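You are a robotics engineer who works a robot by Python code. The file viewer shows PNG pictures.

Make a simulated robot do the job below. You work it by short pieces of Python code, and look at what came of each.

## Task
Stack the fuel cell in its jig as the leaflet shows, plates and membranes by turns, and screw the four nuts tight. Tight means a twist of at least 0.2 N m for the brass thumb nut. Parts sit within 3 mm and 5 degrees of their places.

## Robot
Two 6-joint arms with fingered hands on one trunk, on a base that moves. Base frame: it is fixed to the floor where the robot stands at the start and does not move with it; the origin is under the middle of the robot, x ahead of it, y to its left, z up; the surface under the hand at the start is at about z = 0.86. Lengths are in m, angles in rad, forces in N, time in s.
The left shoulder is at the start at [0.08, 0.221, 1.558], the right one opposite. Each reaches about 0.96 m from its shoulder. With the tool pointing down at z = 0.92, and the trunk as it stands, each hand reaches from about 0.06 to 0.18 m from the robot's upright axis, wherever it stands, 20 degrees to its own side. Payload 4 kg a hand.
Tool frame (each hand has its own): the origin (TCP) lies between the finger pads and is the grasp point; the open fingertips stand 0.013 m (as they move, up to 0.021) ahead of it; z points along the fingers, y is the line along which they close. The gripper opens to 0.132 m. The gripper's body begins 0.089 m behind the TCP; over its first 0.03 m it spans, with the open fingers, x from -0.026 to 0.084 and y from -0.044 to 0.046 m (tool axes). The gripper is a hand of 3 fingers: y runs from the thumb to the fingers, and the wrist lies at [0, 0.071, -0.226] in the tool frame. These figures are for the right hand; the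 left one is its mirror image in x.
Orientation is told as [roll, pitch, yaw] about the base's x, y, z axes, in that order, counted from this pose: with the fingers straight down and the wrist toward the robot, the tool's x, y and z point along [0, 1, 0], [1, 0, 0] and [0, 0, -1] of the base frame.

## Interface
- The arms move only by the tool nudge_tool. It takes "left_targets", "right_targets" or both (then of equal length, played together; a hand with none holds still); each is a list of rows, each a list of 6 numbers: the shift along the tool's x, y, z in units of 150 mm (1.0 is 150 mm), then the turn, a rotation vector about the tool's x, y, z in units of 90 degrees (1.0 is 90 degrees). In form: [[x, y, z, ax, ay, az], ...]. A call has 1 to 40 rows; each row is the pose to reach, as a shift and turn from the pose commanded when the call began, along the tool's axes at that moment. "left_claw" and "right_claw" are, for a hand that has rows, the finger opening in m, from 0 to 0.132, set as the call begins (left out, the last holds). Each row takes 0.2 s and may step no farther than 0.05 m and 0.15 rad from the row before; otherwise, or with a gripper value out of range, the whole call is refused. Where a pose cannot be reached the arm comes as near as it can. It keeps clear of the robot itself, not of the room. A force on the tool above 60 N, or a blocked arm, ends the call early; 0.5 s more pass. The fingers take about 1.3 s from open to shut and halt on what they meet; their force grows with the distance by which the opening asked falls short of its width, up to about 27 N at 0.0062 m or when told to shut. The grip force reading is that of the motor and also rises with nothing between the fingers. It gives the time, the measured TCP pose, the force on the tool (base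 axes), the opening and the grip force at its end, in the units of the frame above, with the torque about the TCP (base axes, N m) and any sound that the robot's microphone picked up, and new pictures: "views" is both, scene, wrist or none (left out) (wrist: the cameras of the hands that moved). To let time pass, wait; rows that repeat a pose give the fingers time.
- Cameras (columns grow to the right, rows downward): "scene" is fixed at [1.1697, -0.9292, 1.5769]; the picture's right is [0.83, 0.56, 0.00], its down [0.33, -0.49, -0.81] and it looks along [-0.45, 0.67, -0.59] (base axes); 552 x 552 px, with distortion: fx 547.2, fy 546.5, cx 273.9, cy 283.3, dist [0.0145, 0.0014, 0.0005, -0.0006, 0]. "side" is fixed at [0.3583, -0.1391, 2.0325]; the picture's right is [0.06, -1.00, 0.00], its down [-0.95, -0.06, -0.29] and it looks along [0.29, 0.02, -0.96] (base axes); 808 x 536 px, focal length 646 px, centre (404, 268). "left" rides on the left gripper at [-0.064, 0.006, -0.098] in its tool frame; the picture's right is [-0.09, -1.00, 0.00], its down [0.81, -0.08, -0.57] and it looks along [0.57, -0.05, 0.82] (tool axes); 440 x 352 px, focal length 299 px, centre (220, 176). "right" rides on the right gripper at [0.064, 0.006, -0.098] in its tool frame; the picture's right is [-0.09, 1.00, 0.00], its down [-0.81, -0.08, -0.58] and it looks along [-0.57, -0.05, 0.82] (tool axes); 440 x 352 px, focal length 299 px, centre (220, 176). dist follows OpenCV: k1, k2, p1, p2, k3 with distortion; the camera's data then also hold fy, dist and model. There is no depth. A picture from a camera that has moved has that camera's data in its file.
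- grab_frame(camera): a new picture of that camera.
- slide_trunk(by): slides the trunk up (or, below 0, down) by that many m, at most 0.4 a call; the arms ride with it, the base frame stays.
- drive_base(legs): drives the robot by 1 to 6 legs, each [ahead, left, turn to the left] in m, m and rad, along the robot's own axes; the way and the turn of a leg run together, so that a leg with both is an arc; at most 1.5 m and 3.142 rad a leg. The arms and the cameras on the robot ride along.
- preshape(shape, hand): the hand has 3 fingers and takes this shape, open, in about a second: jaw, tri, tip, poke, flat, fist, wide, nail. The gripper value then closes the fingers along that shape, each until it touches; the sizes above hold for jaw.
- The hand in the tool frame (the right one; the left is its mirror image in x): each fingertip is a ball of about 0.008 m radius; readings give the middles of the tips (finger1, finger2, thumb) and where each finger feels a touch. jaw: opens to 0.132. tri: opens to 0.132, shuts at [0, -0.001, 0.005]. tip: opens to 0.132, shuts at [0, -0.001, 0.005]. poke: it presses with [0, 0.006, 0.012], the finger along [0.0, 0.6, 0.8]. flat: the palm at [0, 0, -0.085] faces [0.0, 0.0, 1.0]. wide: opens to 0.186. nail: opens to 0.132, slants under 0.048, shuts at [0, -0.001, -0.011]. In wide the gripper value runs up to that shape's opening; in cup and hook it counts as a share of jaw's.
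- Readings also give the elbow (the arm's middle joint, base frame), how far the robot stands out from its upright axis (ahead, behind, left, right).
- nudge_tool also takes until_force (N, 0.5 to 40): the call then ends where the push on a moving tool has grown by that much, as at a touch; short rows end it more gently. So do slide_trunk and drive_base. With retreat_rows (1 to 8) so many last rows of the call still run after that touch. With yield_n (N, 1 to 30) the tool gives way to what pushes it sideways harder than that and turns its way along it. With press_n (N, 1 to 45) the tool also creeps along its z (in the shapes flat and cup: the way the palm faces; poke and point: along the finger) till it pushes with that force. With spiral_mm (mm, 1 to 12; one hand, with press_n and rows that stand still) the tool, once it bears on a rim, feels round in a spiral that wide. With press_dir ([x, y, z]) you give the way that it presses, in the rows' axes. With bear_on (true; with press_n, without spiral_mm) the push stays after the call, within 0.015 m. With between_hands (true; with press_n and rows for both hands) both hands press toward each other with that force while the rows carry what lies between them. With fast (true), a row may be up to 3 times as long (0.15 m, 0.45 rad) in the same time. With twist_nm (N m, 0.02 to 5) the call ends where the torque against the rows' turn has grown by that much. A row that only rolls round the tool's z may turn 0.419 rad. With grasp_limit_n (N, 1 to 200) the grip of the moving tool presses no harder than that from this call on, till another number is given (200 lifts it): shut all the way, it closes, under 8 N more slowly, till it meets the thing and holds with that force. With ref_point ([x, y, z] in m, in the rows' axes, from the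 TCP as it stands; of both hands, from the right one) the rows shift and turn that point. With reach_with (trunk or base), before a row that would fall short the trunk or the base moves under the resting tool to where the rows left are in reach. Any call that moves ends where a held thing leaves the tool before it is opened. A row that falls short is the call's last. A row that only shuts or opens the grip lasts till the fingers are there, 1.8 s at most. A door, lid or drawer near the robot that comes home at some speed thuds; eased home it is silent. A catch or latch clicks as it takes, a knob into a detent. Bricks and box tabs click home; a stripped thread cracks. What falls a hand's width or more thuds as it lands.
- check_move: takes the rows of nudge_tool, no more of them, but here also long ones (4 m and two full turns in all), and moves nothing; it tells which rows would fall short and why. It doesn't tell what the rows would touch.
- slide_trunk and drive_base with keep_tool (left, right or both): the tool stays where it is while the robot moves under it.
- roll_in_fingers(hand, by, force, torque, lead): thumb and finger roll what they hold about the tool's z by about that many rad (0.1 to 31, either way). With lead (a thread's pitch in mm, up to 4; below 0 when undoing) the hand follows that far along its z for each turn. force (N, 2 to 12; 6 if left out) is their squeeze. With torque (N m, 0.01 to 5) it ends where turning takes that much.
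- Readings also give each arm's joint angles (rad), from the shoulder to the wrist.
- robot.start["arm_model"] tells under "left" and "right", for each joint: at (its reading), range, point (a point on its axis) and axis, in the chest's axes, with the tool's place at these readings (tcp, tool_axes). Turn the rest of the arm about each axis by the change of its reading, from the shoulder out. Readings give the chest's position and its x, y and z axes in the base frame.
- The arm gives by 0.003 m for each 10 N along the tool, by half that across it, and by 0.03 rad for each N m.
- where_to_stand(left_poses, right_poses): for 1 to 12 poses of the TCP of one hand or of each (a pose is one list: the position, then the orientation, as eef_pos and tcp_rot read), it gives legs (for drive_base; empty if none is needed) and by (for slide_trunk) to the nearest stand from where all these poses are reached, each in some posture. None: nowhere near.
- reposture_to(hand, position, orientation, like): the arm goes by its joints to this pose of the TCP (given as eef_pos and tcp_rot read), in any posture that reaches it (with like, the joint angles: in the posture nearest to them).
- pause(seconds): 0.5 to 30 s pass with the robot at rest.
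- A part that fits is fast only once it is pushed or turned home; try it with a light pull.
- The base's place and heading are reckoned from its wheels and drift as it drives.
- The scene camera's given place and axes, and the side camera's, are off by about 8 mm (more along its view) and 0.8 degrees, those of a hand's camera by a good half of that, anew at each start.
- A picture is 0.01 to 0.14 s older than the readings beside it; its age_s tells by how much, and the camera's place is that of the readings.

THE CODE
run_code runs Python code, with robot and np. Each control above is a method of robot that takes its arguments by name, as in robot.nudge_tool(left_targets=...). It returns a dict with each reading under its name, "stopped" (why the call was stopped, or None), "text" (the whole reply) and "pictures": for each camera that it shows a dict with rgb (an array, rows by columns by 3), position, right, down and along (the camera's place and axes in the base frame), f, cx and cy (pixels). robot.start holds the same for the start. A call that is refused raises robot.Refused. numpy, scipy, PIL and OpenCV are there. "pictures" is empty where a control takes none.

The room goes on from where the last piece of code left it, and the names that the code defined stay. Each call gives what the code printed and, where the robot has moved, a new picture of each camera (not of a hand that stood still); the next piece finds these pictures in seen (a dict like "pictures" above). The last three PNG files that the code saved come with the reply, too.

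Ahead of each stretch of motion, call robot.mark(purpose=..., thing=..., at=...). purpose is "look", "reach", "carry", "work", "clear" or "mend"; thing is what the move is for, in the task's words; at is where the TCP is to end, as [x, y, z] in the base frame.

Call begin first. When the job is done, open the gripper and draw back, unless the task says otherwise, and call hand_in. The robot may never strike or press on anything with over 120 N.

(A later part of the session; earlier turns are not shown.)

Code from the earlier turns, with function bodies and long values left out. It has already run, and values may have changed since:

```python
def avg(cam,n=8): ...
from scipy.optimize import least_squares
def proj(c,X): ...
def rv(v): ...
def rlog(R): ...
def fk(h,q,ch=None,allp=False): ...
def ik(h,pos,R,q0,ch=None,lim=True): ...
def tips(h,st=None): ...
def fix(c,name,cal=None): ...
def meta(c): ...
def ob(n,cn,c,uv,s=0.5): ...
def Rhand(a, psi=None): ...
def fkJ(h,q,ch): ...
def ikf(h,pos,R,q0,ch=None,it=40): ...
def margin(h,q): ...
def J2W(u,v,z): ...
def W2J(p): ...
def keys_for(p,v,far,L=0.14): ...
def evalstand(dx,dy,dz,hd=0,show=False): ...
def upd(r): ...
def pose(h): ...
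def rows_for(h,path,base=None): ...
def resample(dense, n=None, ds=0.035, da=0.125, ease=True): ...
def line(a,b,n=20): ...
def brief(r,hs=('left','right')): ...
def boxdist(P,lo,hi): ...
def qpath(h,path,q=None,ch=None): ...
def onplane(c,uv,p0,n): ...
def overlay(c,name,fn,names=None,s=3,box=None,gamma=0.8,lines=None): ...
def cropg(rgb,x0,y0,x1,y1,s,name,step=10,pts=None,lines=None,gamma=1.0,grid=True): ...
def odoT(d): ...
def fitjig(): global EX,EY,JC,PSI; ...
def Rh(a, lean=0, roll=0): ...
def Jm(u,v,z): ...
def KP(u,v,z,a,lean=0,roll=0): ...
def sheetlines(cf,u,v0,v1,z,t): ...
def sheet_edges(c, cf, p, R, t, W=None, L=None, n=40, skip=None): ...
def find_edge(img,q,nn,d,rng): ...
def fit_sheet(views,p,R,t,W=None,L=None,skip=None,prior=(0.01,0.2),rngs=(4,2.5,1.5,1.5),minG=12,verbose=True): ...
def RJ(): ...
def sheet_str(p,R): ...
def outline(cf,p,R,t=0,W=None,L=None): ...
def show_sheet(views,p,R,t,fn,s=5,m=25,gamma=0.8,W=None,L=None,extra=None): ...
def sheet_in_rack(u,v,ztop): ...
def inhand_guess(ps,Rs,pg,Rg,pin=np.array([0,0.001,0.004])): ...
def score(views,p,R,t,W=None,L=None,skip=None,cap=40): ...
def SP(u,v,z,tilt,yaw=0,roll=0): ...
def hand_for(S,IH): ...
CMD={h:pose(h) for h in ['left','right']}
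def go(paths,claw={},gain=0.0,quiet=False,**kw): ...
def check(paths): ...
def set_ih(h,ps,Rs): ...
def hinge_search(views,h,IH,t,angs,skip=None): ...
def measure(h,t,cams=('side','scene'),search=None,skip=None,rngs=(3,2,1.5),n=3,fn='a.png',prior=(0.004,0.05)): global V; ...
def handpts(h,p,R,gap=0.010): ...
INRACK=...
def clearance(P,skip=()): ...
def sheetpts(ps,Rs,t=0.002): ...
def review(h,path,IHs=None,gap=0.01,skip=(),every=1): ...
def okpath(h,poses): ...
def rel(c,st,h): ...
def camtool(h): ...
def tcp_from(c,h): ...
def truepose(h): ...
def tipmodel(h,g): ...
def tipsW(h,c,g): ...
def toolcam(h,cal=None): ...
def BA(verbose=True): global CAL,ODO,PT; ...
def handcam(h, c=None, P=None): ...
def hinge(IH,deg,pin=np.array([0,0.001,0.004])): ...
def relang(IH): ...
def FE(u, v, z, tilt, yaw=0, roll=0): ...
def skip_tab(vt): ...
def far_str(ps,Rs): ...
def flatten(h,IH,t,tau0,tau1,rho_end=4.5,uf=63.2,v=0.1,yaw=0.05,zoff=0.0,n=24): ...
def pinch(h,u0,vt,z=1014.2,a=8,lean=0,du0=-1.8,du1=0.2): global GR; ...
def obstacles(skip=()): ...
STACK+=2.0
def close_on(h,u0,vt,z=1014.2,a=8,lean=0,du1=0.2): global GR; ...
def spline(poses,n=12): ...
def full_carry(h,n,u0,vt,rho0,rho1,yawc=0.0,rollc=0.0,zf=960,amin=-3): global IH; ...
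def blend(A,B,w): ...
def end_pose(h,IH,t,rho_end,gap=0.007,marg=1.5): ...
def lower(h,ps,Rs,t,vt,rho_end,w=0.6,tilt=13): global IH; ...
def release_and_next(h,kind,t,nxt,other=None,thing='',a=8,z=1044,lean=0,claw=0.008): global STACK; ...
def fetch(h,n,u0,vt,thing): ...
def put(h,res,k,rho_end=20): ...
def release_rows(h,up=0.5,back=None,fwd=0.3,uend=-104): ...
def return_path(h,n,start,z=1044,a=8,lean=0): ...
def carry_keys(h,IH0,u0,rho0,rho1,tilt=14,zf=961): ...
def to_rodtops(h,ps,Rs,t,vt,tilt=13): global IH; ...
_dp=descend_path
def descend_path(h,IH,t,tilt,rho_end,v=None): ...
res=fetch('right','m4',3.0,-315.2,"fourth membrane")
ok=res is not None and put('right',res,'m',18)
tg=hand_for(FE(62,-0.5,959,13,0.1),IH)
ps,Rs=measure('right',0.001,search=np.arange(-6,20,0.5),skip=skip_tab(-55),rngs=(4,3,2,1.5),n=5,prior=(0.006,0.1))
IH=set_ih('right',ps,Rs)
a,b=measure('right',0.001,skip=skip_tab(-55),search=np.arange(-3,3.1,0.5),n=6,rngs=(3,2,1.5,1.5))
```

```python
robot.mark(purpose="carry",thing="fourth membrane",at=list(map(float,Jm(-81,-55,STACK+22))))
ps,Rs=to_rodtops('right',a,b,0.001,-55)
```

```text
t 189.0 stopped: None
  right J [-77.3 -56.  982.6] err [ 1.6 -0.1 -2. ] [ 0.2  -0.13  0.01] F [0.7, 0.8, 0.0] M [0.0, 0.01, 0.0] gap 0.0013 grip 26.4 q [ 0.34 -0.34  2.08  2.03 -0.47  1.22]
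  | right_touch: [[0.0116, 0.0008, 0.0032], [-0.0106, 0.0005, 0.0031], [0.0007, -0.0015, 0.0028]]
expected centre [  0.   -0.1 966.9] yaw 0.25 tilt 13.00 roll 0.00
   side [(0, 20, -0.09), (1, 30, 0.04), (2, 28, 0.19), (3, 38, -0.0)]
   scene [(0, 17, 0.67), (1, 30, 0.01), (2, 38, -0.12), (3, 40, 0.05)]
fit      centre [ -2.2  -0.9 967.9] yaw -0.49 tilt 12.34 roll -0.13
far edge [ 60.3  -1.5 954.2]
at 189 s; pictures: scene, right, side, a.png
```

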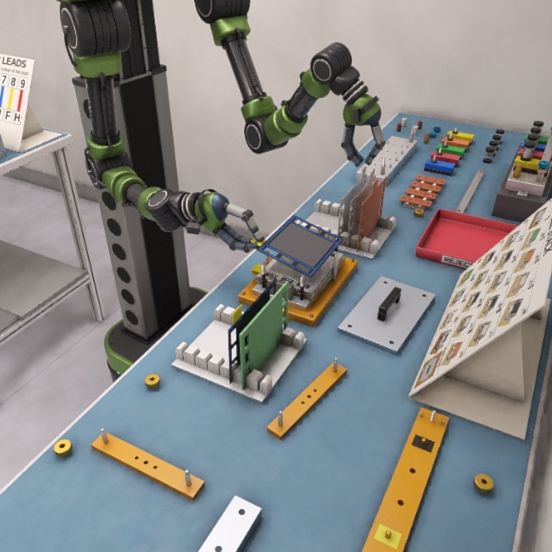

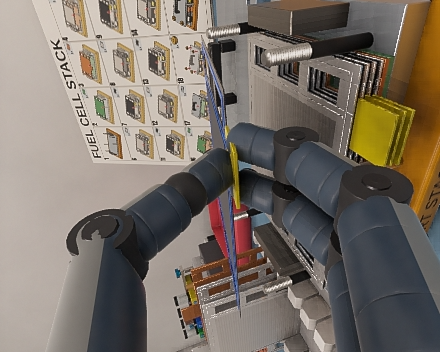

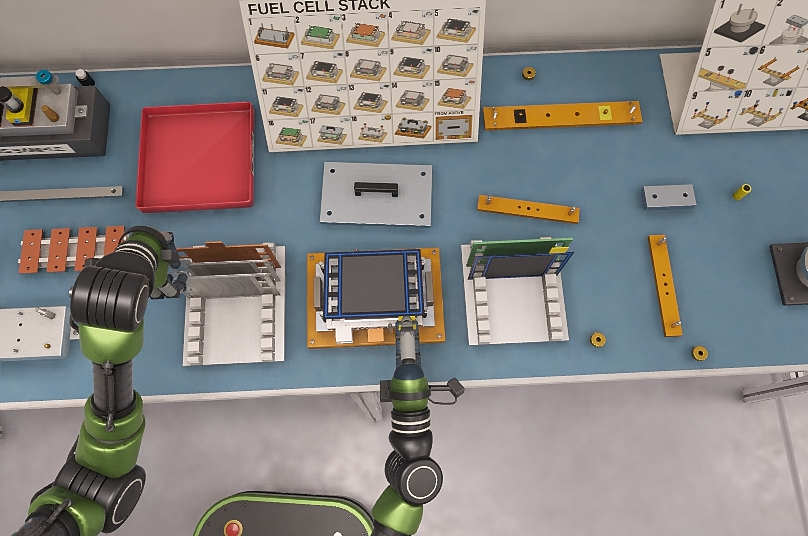

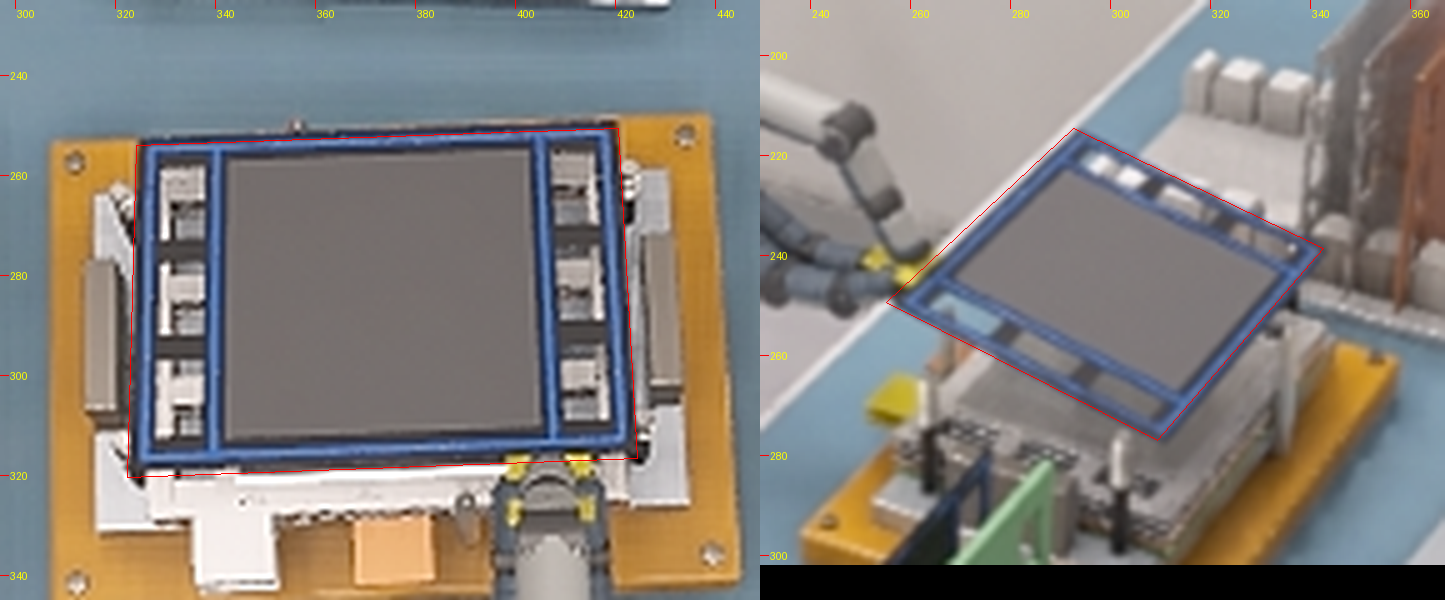

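```python
from scipy.ndimage import map_coordinates, gaussian_filter
def gasket_fit(V,p,R,dims=(0.0600,0.0805,0.0585),free=True,rngs=(2.5,1.5,1.5),prior=(0.004,0.05),zt=0.001):
    dims=np.array(dims); p00,R00=p.copy(),R.copy(); d00=dims.copy()
    def model(d):
        a,b,c=d; L=[]
        for s in (1,-1):
            L+= [(0 if s>0 else 1,np.array([s*a,y,zt]),np.array([1.,0,0])) for y in np.r_[np.linspace(-0.05,0.05,21),-0.07,0.07]]
            L+= [(2 if s>0 else 3,np.array([x,s*b,zt]),np.array([0,1.,0])) for x in np.linspace(-0.052,0.052,18)]
            L+= [(4 if s>0 else 5,np.array([x,s*c,zt]),np.array([0,1.,0])) for x in np.linspace(-0.052,0.052,18)]
        return L
    for rng in rngs:
        M=[]; L=model(dims)
        for name,c in V:
            cf=fix(c,name); im=c['fl']; B=im[...,2]-0.5*(im[...,0]+im[...,1])+0.25*(im[...,2]-im[...,0])
            idx=[];Ns=[];Qs=[]
            for i,(k,X,n) in enumerate(L):
                tdir=np.cross([0,0,1.],n); q=proj(cf,p+R@X)[0]; q2=proj(cf,p+R@(X+tdir*0.002))[0]; d=(q2-q)/np.linalg.norm(q2-q); nn=np.array([-d[1],d[0]])
                ss=np.arange(-rng-1,rng+1.01,0.1); P=q[None,None]+ss[:,None,None]*nn+np.array([-1,0,1.])[None,:,None]*d
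                pr=map_coordinates(B,[P[...,1]-0.5,P[...,0]-0.5],order=3).mean(1); j=np.argmax(pr)
                if 4<j<len(ss)-5 and pr[j]>45: idx.append(i);Ns.append(nn);Qs.append(q+nn*ss[j])
            M.append((name,cf,np.array(idx),np.array(Ns),np.array(Qs)))
        def res(x):
            LL=np.array([l[1] for l in model(dims+x[6:])]); return [((proj(cf,p+x[:3]+LL[idx]@(rv(x[3:6])@R).T)-Qs)*Ns).sum(1) for _,cf,idx,Ns,Qs in M]
        def f(x): return np.r_[np.concatenate(res(x))/0.3,(p+x[:3]-p00)/prior[0],rlog(rv(x[3:6])@R@R00.T)/prior[1],(dims+x[6:]-d00)/(0.003 if free else 1e-5)]
        s=least_squares(f,np.zeros(9),loss='cauchy',f_scale=1,x_scale=[.001]*3+[.01]*3+[.001]*3)
        E=res(s.x); p=p+s.x[:3]; R=rv(s.x[3:6])@R; dims=dims+s.x[6:]
    K=np.array([l[0] for l in L])
    for m,e in zip(M,E): print('  ',m[0],[(k,int((np.abs(e[K[m[2]]==k])<0.6).sum()),round(float(np.median(e[K[m[2]]==k])),2)) for k in range(6) if (K[m[2]]==k).any()])
    print('dims',dims*1000,sheet_str(p,R),far_str(p,R)); return p,R,dims
V=[(c,avg(c,6)) for c in ('side','scene')]
p,R=CMD['right']; g=(p+R@IH[0],R@IH[1])
pg,Rg,dm=gasket_fit(V,*g); show_sheet(V,pg,Rg,0.001,'a.png')
```

```text
   side [(0, 23, 0.01), (1, 23, 0.07), (2, 18, 0.02), (3, 18, -0.0), (4, 18, 0.01), (5, 18, 0.01)]
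   scene [(0, 23, -0.08), (1, 23, 0.0), (2, 4, -0.47), (3, 12, -0.09), (4, 6, -0.12), (5, 18, -0.09)]
dims [59.7324 79.6767 56.7452] centre [  0.1  -1.  967.2] yaw -0.32 tilt 12.36 roll 0.08 [ 62.6  -1.4 953.5]
at 189 s; pictures: a.png
```

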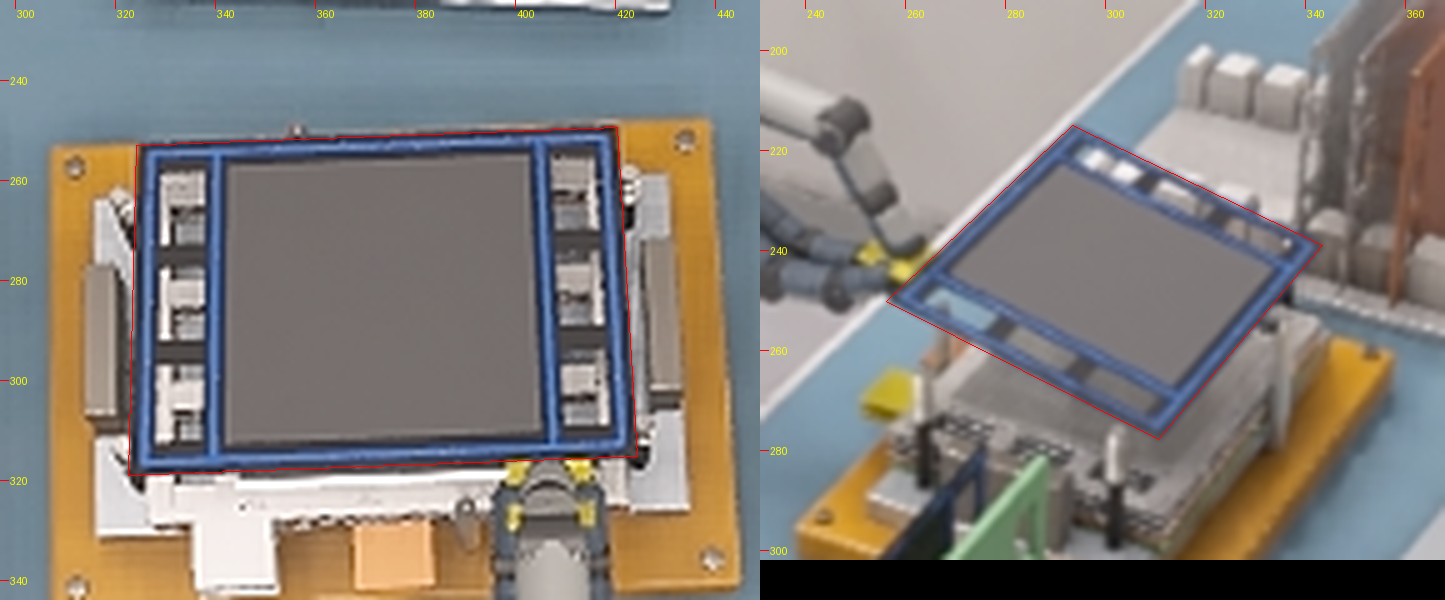

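```python
GD=tuple(dm)
def mmeasure(h,search=None,n=4,fn='a.png'):
    global V
    V=[(c,avg(c,n)) for c in ('side','scene')]; p,R=CMD[h]; g=(p+R@IH[0],R@IH[1]); print('expected',sheet_str(*g))
    if search is not None: g=hinge_search(V,h,IH,0.001,search,skip_tab(-55))
    a,b,_=gasket_fit(V,*g,dims=GD,free=False); show_sheet(V,a,b,0.001,fn); return a,b
IH=blend(IH,set_ih('right',pg,Rg),0.85)
tg=hand_for(FE(62.4,0.15,944.5,13,0.2),IH)
mid=hand_for(FE(62.4,0.15,951.5,13,0.2),IH)
r=go({'right':[mid]+resample(line(mid,tg),n=2,ease=False)},until_force=4)
ps,Rs=mmeasure('right')
```

```text
t 190.3 stopped: None
  right J [-78.6 -56.1 977.5] err [-0.2 -0.4  0.3] [ 0.03 -0.11 -0.01] F [-0.5, 0.6, 0.2] M [-0.02, 0.02, 0.02] gap 0.0013 grip 26.8 q [ 0.35 -0.34  2.07  2.02 -0.49  1.22]
  | right_touch: [[0.0124, 0.0007, 0.0023], [-0.011, 0.0008, 0.0029], [0.0001, -0.0018, 0.0032]]
expected centre [  0.   -0.1 958.9] yaw 0.20 tilt 13.00 roll 0.00
   side [(0, 23, 0.0), (1, 23, -0.0), (2, 18, -0.0), (3, 18, -0.0), (4, 18, 0.05), (5, 18, -0.0)]
   scene [(0, 23, -0.1), (1, 23, 0.1), (2, 3, -0.11), (3, 16, -0.05), (4, 5, -0.0), (5, 16, 0.0)]
dims [59.7333 79.6766 56.7447] centre [ -0.3  -0.8 960.2] yaw 0.32 tilt 12.95 roll -0.11 [ 62.1  -0.5 945.8]
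at 190 s; pictures: scene, right, side, a.png
```

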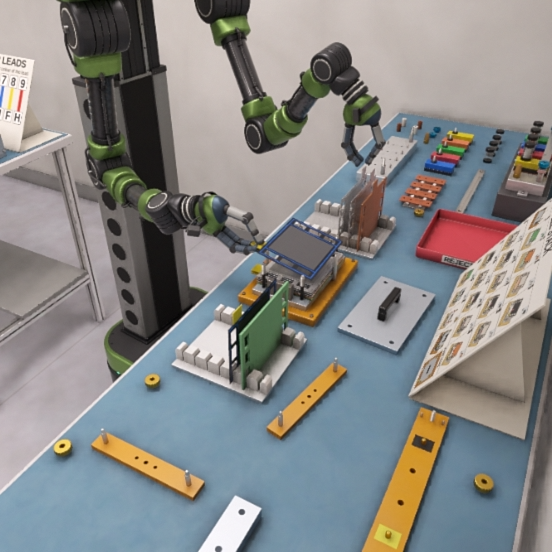

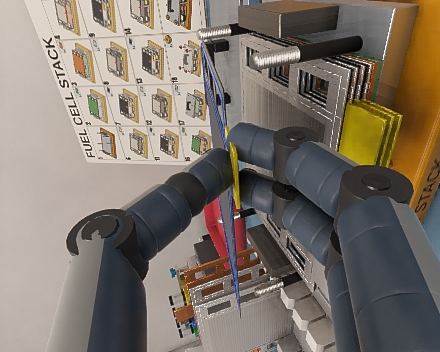

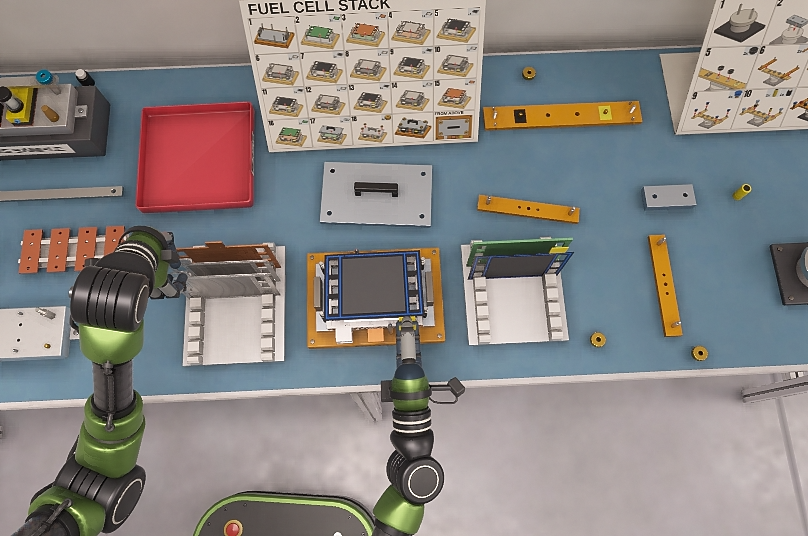

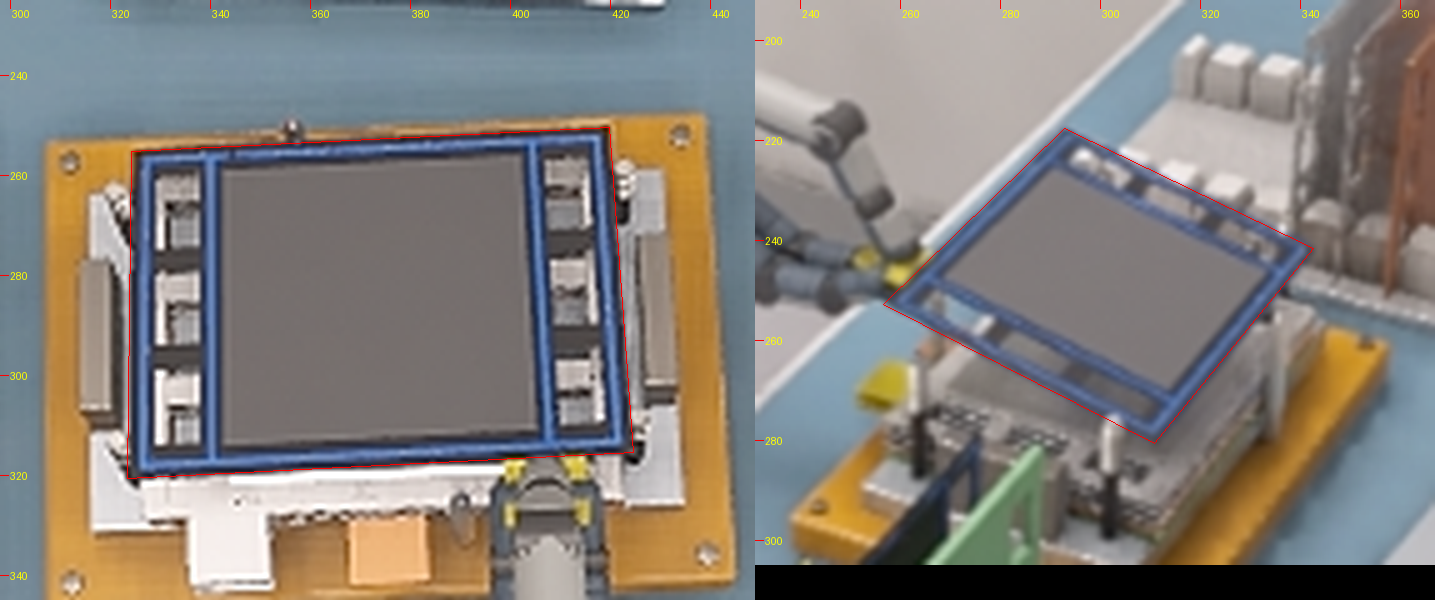

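```python
IH=blend(IH,set_ih('right',ps,Rs),0.7)
path,tau=descend_path('right',IH,1.0,13,18)
print([(W2J(x[0])*1000).round(1).tolist() for x in path],tau, (W2J(CMD['right'][0])*1000).round(1))
```

```text
end tilt 9.25 TCP [-78.2 -55.3 938.8] (1.5, 'laidtab_m')
[[-78.1, -55.2, 975.7], [-78.1, -55.2, 969.4], [-78.1, -55.2, 963.1], [-78.1, -55.2, 956.8], [-77.9, -55.2, 952.4], [-77.6, -55.2, 948.0], [-77.9, -55.2, 944.6], [-78.1, -55.2, 941.7], [-78.2, -55.2, 938.8]] 9.25 [-78.4 -55.7 977.2]
at 190 s; pictures: none, as the robot has not moved
```

```python
r=go({'right':path},until_force=4); IH=hinge(IH,18-relang(IH))
ps,Rs=mmeasure('right',search=np.arange(-3,12,1))
```

```text
t 192.8 stopped: None
  right J [-77.7 -53.1 939.8] err [0.5 2.1 1. ] [ 0.1   0.   -0.09] F [-1.0, -0.7, 1.0] M [-0.01, -0.11, -0.01] gap 0.0 grip 27.0 q [ 0.34 -0.33  2.04  1.81 -0.45  1.4 ]
  | right_touch: [[0.0116, 0.0015, 0.0028], [-0.011, 0.0014, 0.0016], [0.0004, -0.0026, 0.0052]]
expected centre [  0.5  -0.2 926. ] yaw 0.25 tilt 9.25 roll 0.00
hinge angle 1
   side [(0, 23, 0.09), (1, 23, -0.0), (2, 18, 0.1), (3, 18, 0.0), (4, 18, 0.0), (5, 18, -0.0)]
   scene [(0, 19, -0.0), (1, 21, -0.11), (2, 9, 0.0), (3, 9, -0.1), (4, 13, -0.2), (5, 11, 0.0)]
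dims [59.7323 79.6759 56.7452] centre [  1.2   0.7 925.8] yaw 0.08 tilt 9.55 roll 0.34 [ 64.3   0.8 915.1]
at 193 s; pictures: scene, right, side, a.png
```

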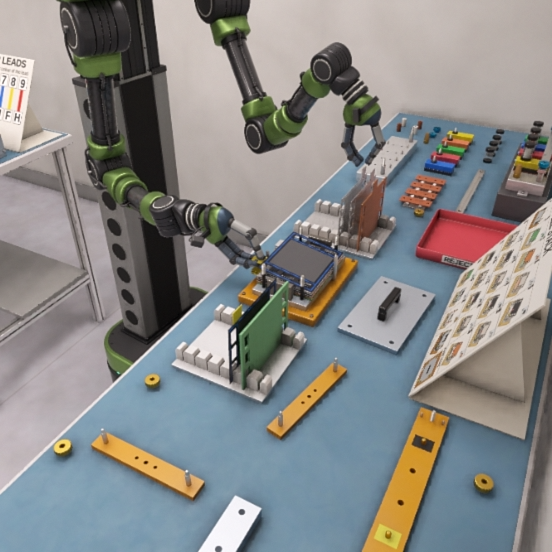

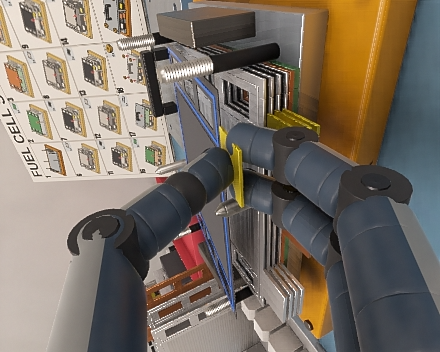

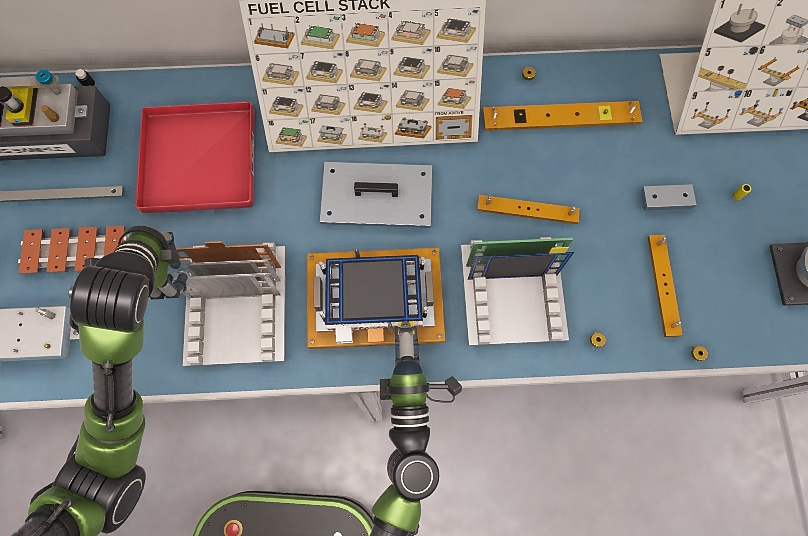

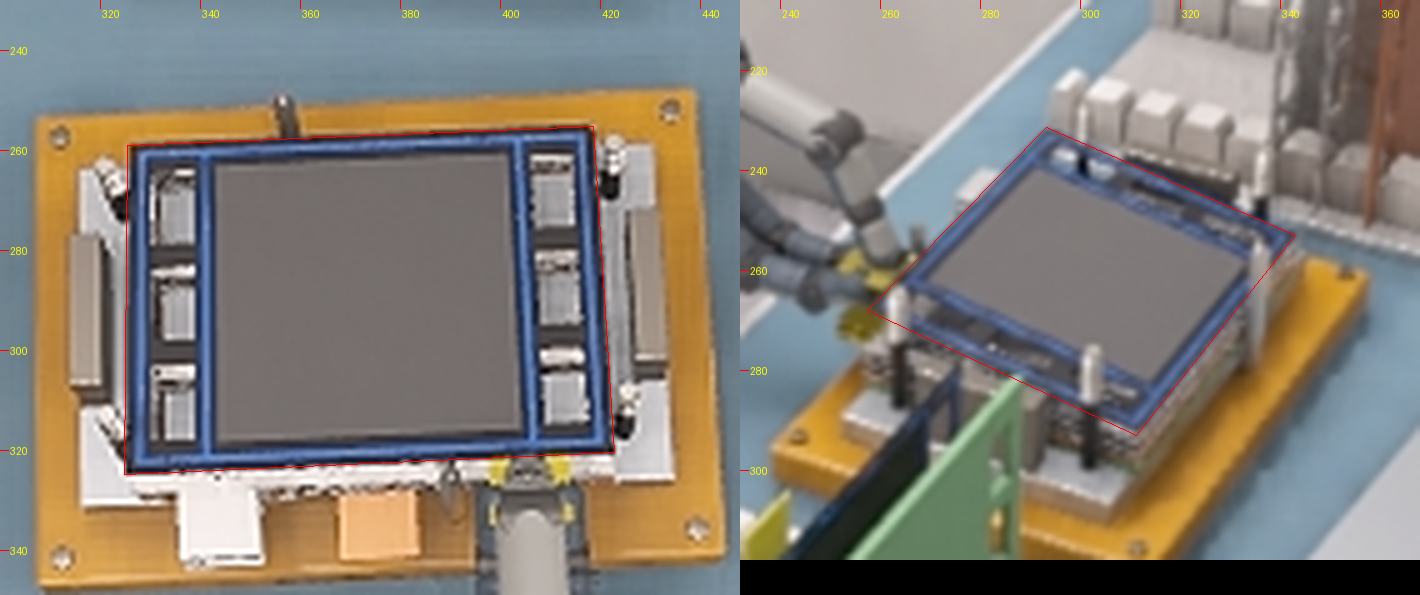

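```python
ok=release_and_next('right','m',2.0,'m5',('left',KP(17.6-2.7,315.0,1014.4,11)),"fourth membrane")
V=[(c,avg(c,4)) for c in ('side','scene')]
a,b,_=gasket_fit(V,*SP(0,0,STACK-1,0),dims=GD,free=False)
```

```text
release [[-77.9, 939.3], [-78.9, 939.3], [-83.9, 938.3], [-89.3, 936.3], [-93.9, 934.3], [-98.6, 930.3], [-104.0, 932.3]]
min clearance (11.3, 'm5tab')
every row is in reach
t 198.3 stopped: None
  right J [  28.1 -314.  1044.3] err [-1.1  0.1  0.3] [-0.    0.09  0.13] F [0.4, -0.2, 0.2] M [-0.01, 0.0, 0.01] gap 0.0083 grip 0.1 q [ 0.56  0.79  1.37  0.48 -1.46  2.6 ]
  left J [  15.2  314.8 1015.2] err [ 0.3 -0.2  0.8] [ 0.11  0.4  -0.25] F [1.0, -0.1, -0.5] M [0.0, -0.02, 0.0] gap 0.0085 grip 0.0 q [-0.32  0.38  2.   -0.33 -1.54 -2.85]
   side [(0, 28, 0.13), (1, 36, -0.11), (2, 37, 0.11), (3, 39, 0.21)]
   scene [(0, 28, -0.14), (1, 34, 0.09), (2, 18, 0.65), (3, 18, -0.51)]
laid centre [  0.6  -0.1 916. ] yaw 0.34 tilt -0.37 roll 0.72
   side [(0, 23, 0.1), (1, 23, 0.0), (2, 18, 0.0), (3, 18, 0.0), (4, 18, 0.0), (5, 18, 0.0)]
   scene [(0, 18, 0.01), (1, 21, -0.14), (2, 1, -0.2), (3, 1, -0.22), (4, 11, -0.1), (5, 8, -0.12)]
dims [59.7314 79.6768 56.7452] centre [  0.8   0.2 915.8] yaw 0.46 tilt -0.01 roll 0.12 [ 64.8   0.7 915.9]
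at 198 s; pictures: scene, right, left, side, a.png, b.png
```

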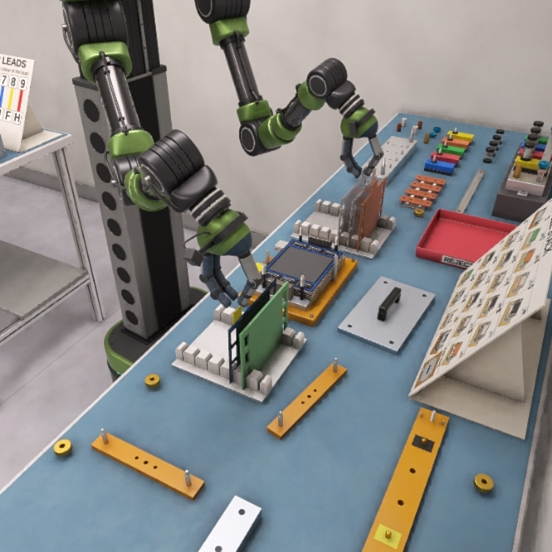

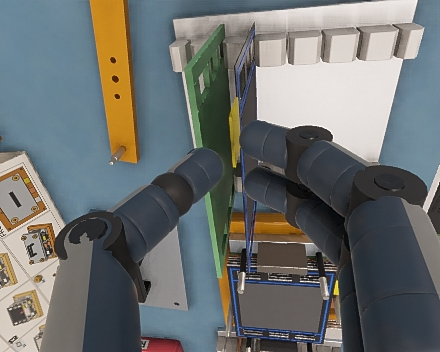

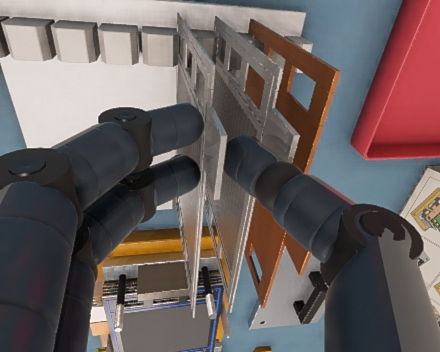

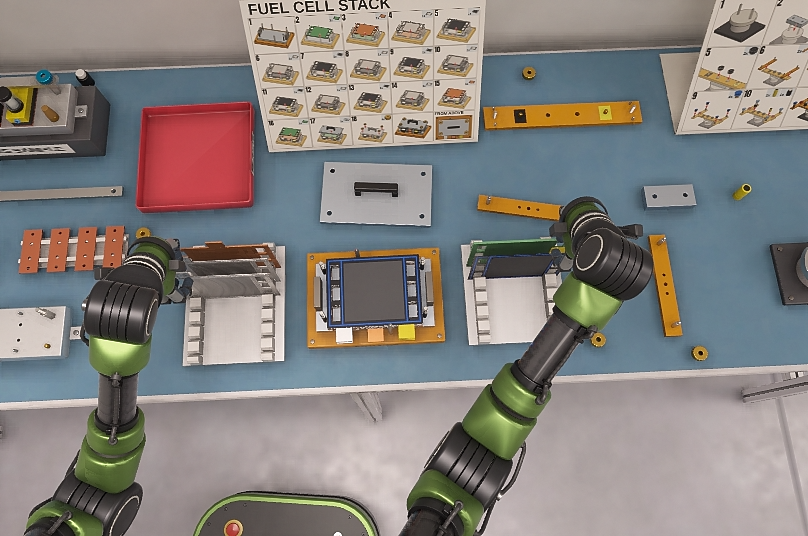

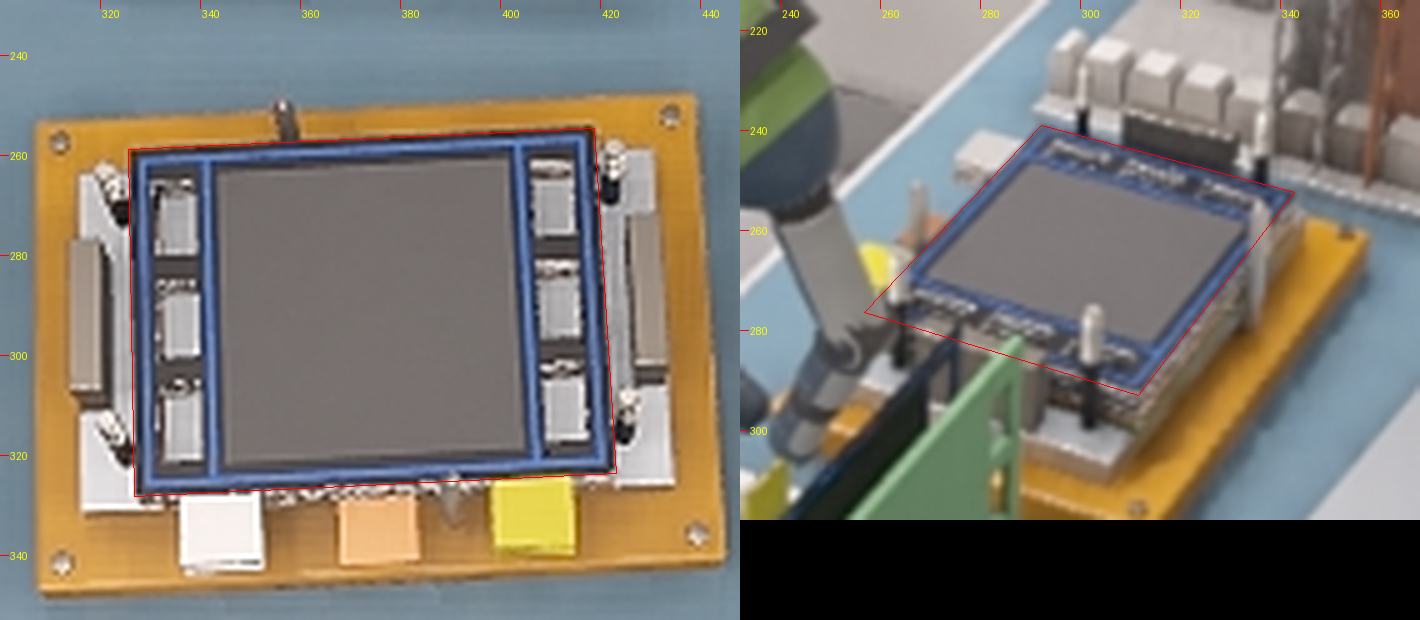

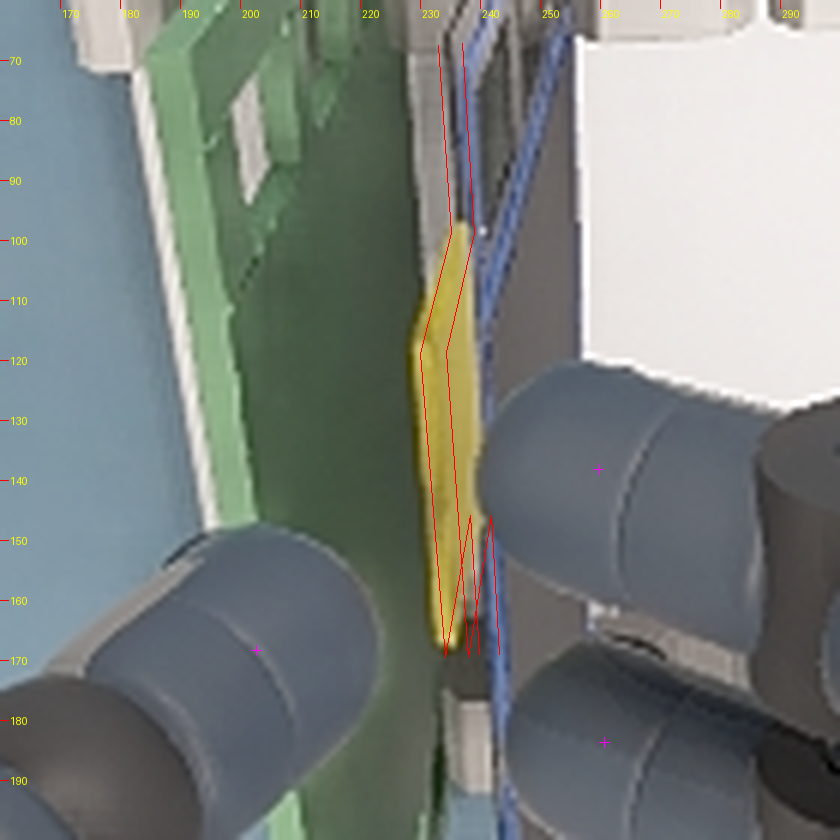

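```python
INRACK['m5']=31.6
res=fetch('left','p5',13.5,315.0,"fifth plate")
```

```text
t 199.4 stopped: None
  left J [  14.6  312.7 1014.4] err [ 0.9 -2.3  0.2] [ 0.06  0.04 -0.15] F [-0.7, 0.0, 0.5] M [0.01, 0.11, 0.0] gap 0.0011 grip 27.2 q [-0.31  0.4   1.97 -0.31 -1.58 -2.86]
  | left_touch: [[-0.0113, 0.0015, 0.005], [0.011, 0.0022, 0.0058], [-0.0001, -0.0003, 0.0023]]
sheet clearance (8.8, 'rod4590')
every row is in reach
t 204.3 stopped: None
  left J [-78.9  53.1 992.5] err [-0.5 -1.5 -0.9] [ 0.2   0.14 -0.19] F [1.2, -0.2, -1.2] M [0.04, 0.09, 0.01] gap 0.0006 grip 27.3 q [-1.06  0.24  1.43 -2.03 -1.15 -1.43]
  | left_touch: [[-0.0108, 0.0005, 0.0041], [0.0121, 0.0018, 0.004], [-0.0003, -0.0013, 0.0036]]
expected centre [ -0.4  -0.3 974.4] yaw 0.25 tilt 13.00 roll -0.00
hinge angle 4.5
   side [(0, 26, -0.38), (1, 40, -0.1), (2, 37, -0.04), (3, 40, -0.04)]
   scene [(0, 23, -0.15), (1, 31, -0.57), (2, 33, -0.0), (3, 40, -0.0)]
fit      centre [  0.6  -0.8 980.5] yaw -0.91 tilt 9.97 roll -1.31
far edge [ 63.6  -1.8 969.5] rel 3.6973184173847597
at 204 s; pictures: scene, left, side, a.png
```

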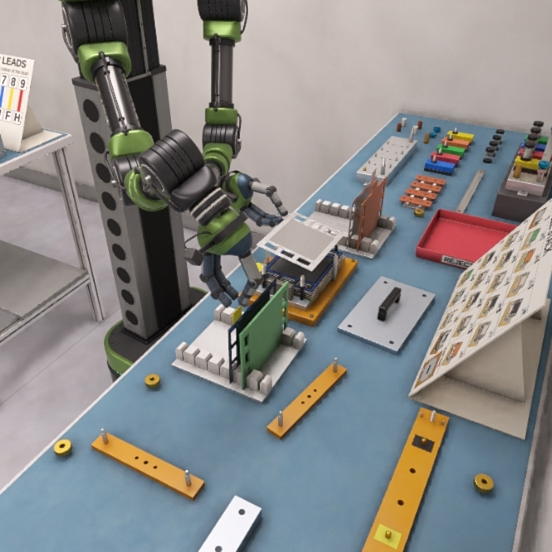

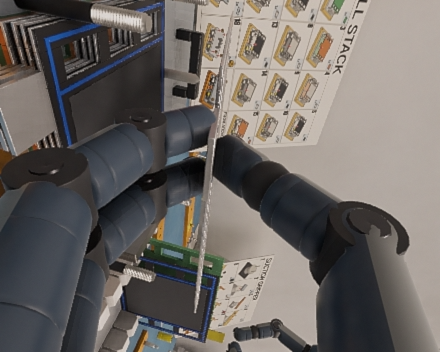

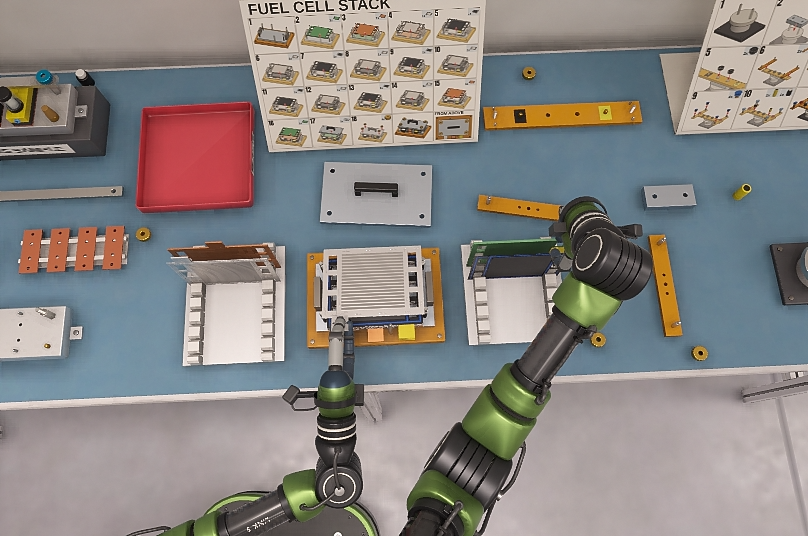

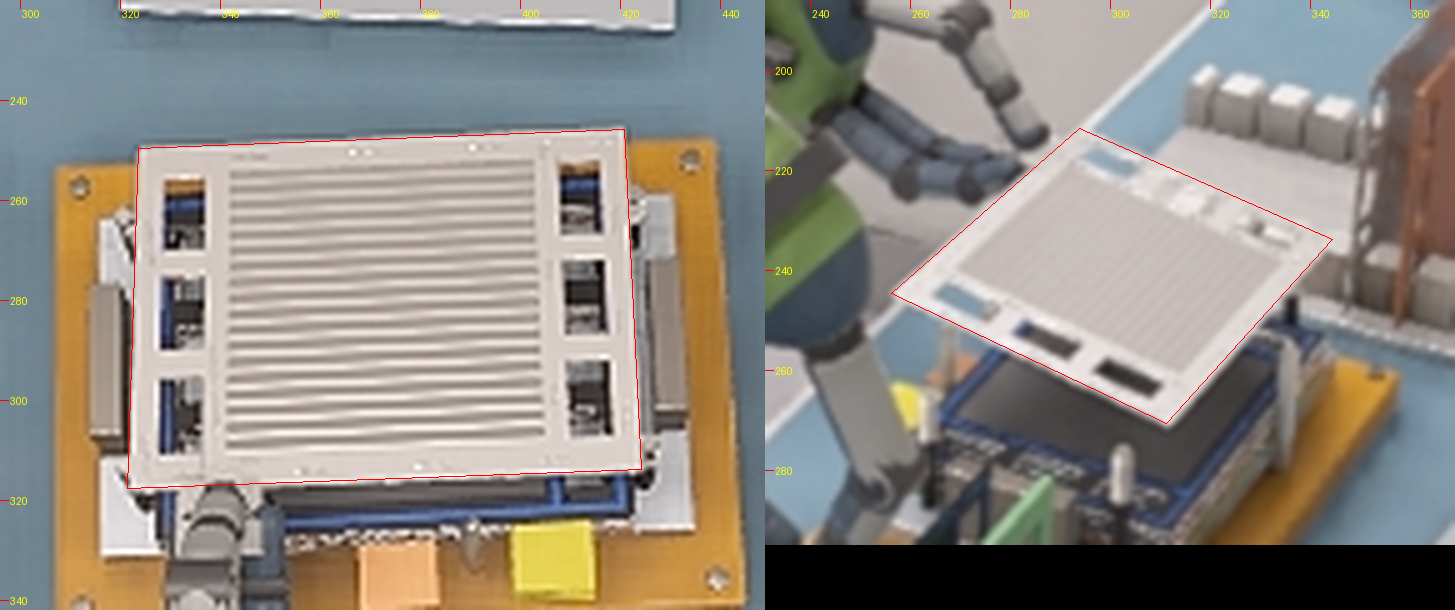

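```python
ps,Rs=to_rodtops('left',*res,0.002,55)
```

```text
t 205.3 stopped: None
  left J [-78.   52.5 983.6] err [ 1.  -0.2 -1.6] [-0.06 -0.05  0.12] F [-0.9, 0.1, 0.1] M [0.04, 0.05, -0.05] gap 0.0007 grip 26.6 q [-1.07  0.26  1.42 -1.97 -1.17 -1.48]
  | left_touch: [[-0.0114, 0.0002, 0.0045], [0.0128, 0.0008, 0.0046], [0.0001, -0.0007, 0.0034]]
expected centre [  0.   -0.1 966.9] yaw 0.25 tilt 13.00 roll 0.00
   side [(0, 26, -0.42), (1, 40, 0.02), (2, 39, 0.03), (3, 40, -0.09)]
   scene [(0, 9, -1.94), (1, 38, -0.46), (2, 21, -0.12), (3, 40, 0.06)]
fit      centre [  0.7  -0.5 966.9] yaw 0.27 tilt 12.86 roll -0.63
far edge [ 63.   -0.2 952.6]
at 205 s; pictures: scene, left, side, a.png
```

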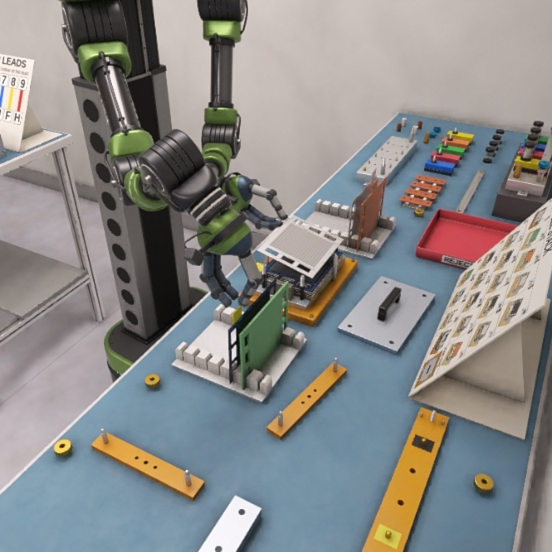

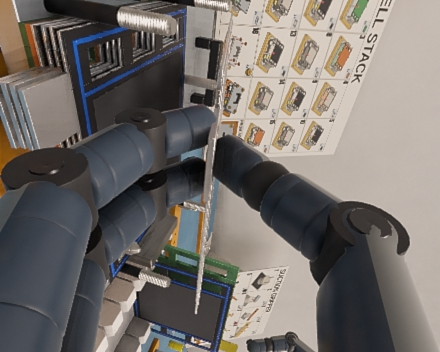

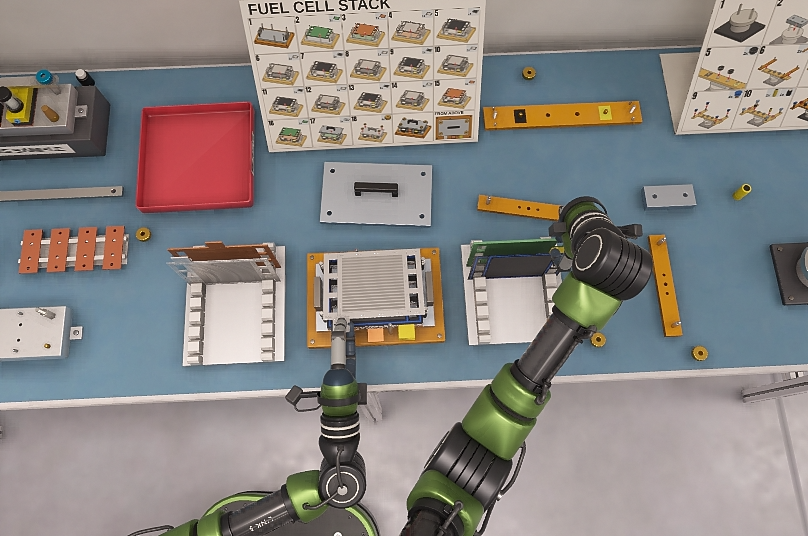

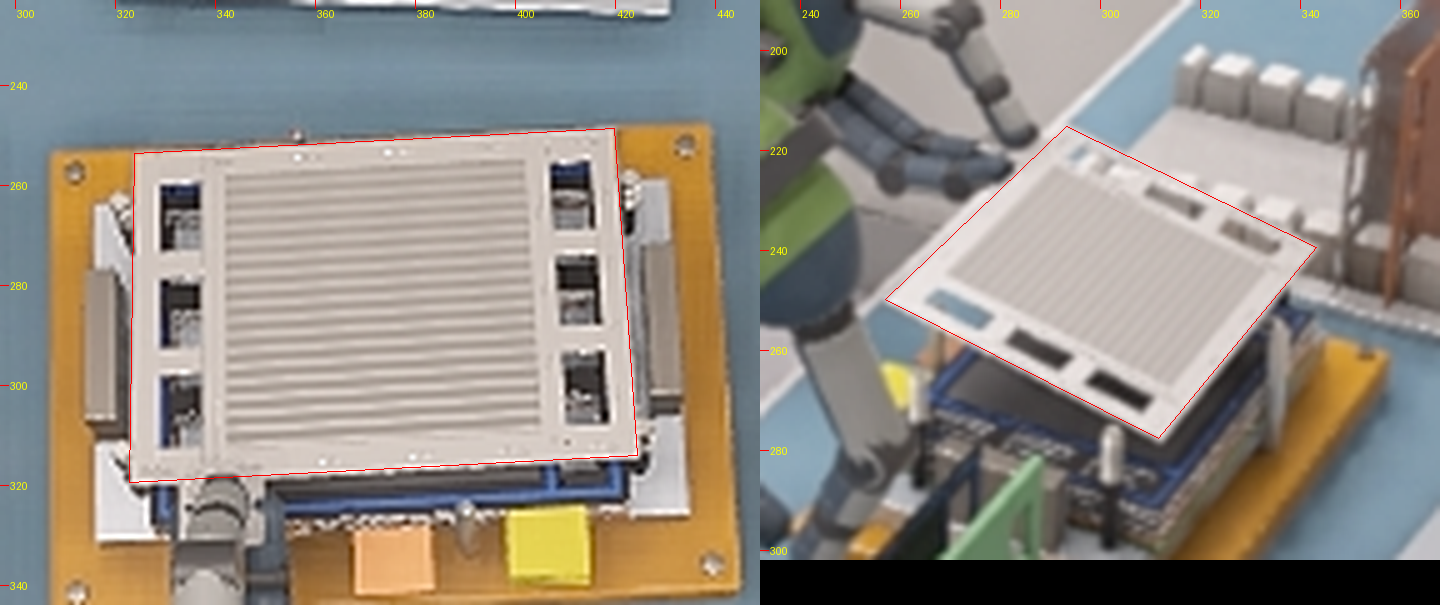

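```python
ok=lower('left',ps,Rs,0.002,55,16); print(ok)
```

```text
end tilt 8.75 TCP [-79.5  52.8 941.5] (1.9, 'laidtab_p')
every row is in reach
t 208.0 stopped: None
  left J [-79.2  52.8 940.2] err [ 0.3 -0.5 -1.3] [ 0.16 -0.18 -0.16] F [0.1, -0.1, 0.2] M [0.06, -0.07, 0.03] gap 0.0007 grip 27.2 q [-1.07  0.25  1.39 -1.83 -1.16 -1.52]
  | left_touch: [[-0.0119, 0.0026, 0.0029], [0.0116, 0.0024, 0.0028], [0.0, -0.0015, 0.0047]]
expected centre [  0.4   0.3 927.9] yaw 0.25 tilt 8.75 roll 0.00
hinge angle -1
   side [(0, 24, -0.54), (1, 40, -0.09), (2, 38, 0.08), (3, 37, 0.07)]
   scene [(0, 28, -0.11), (1, 36, -0.27), (2, 40, -0.05), (3, 37, 0.07)]
fit      centre [ -0.9  -0.5 928.7] yaw 0.45 tilt 9.14 roll -0.28
far edge [ 62.3  -0.  918.5]
True
at 208 s; pictures: scene, left, side, a.png
```

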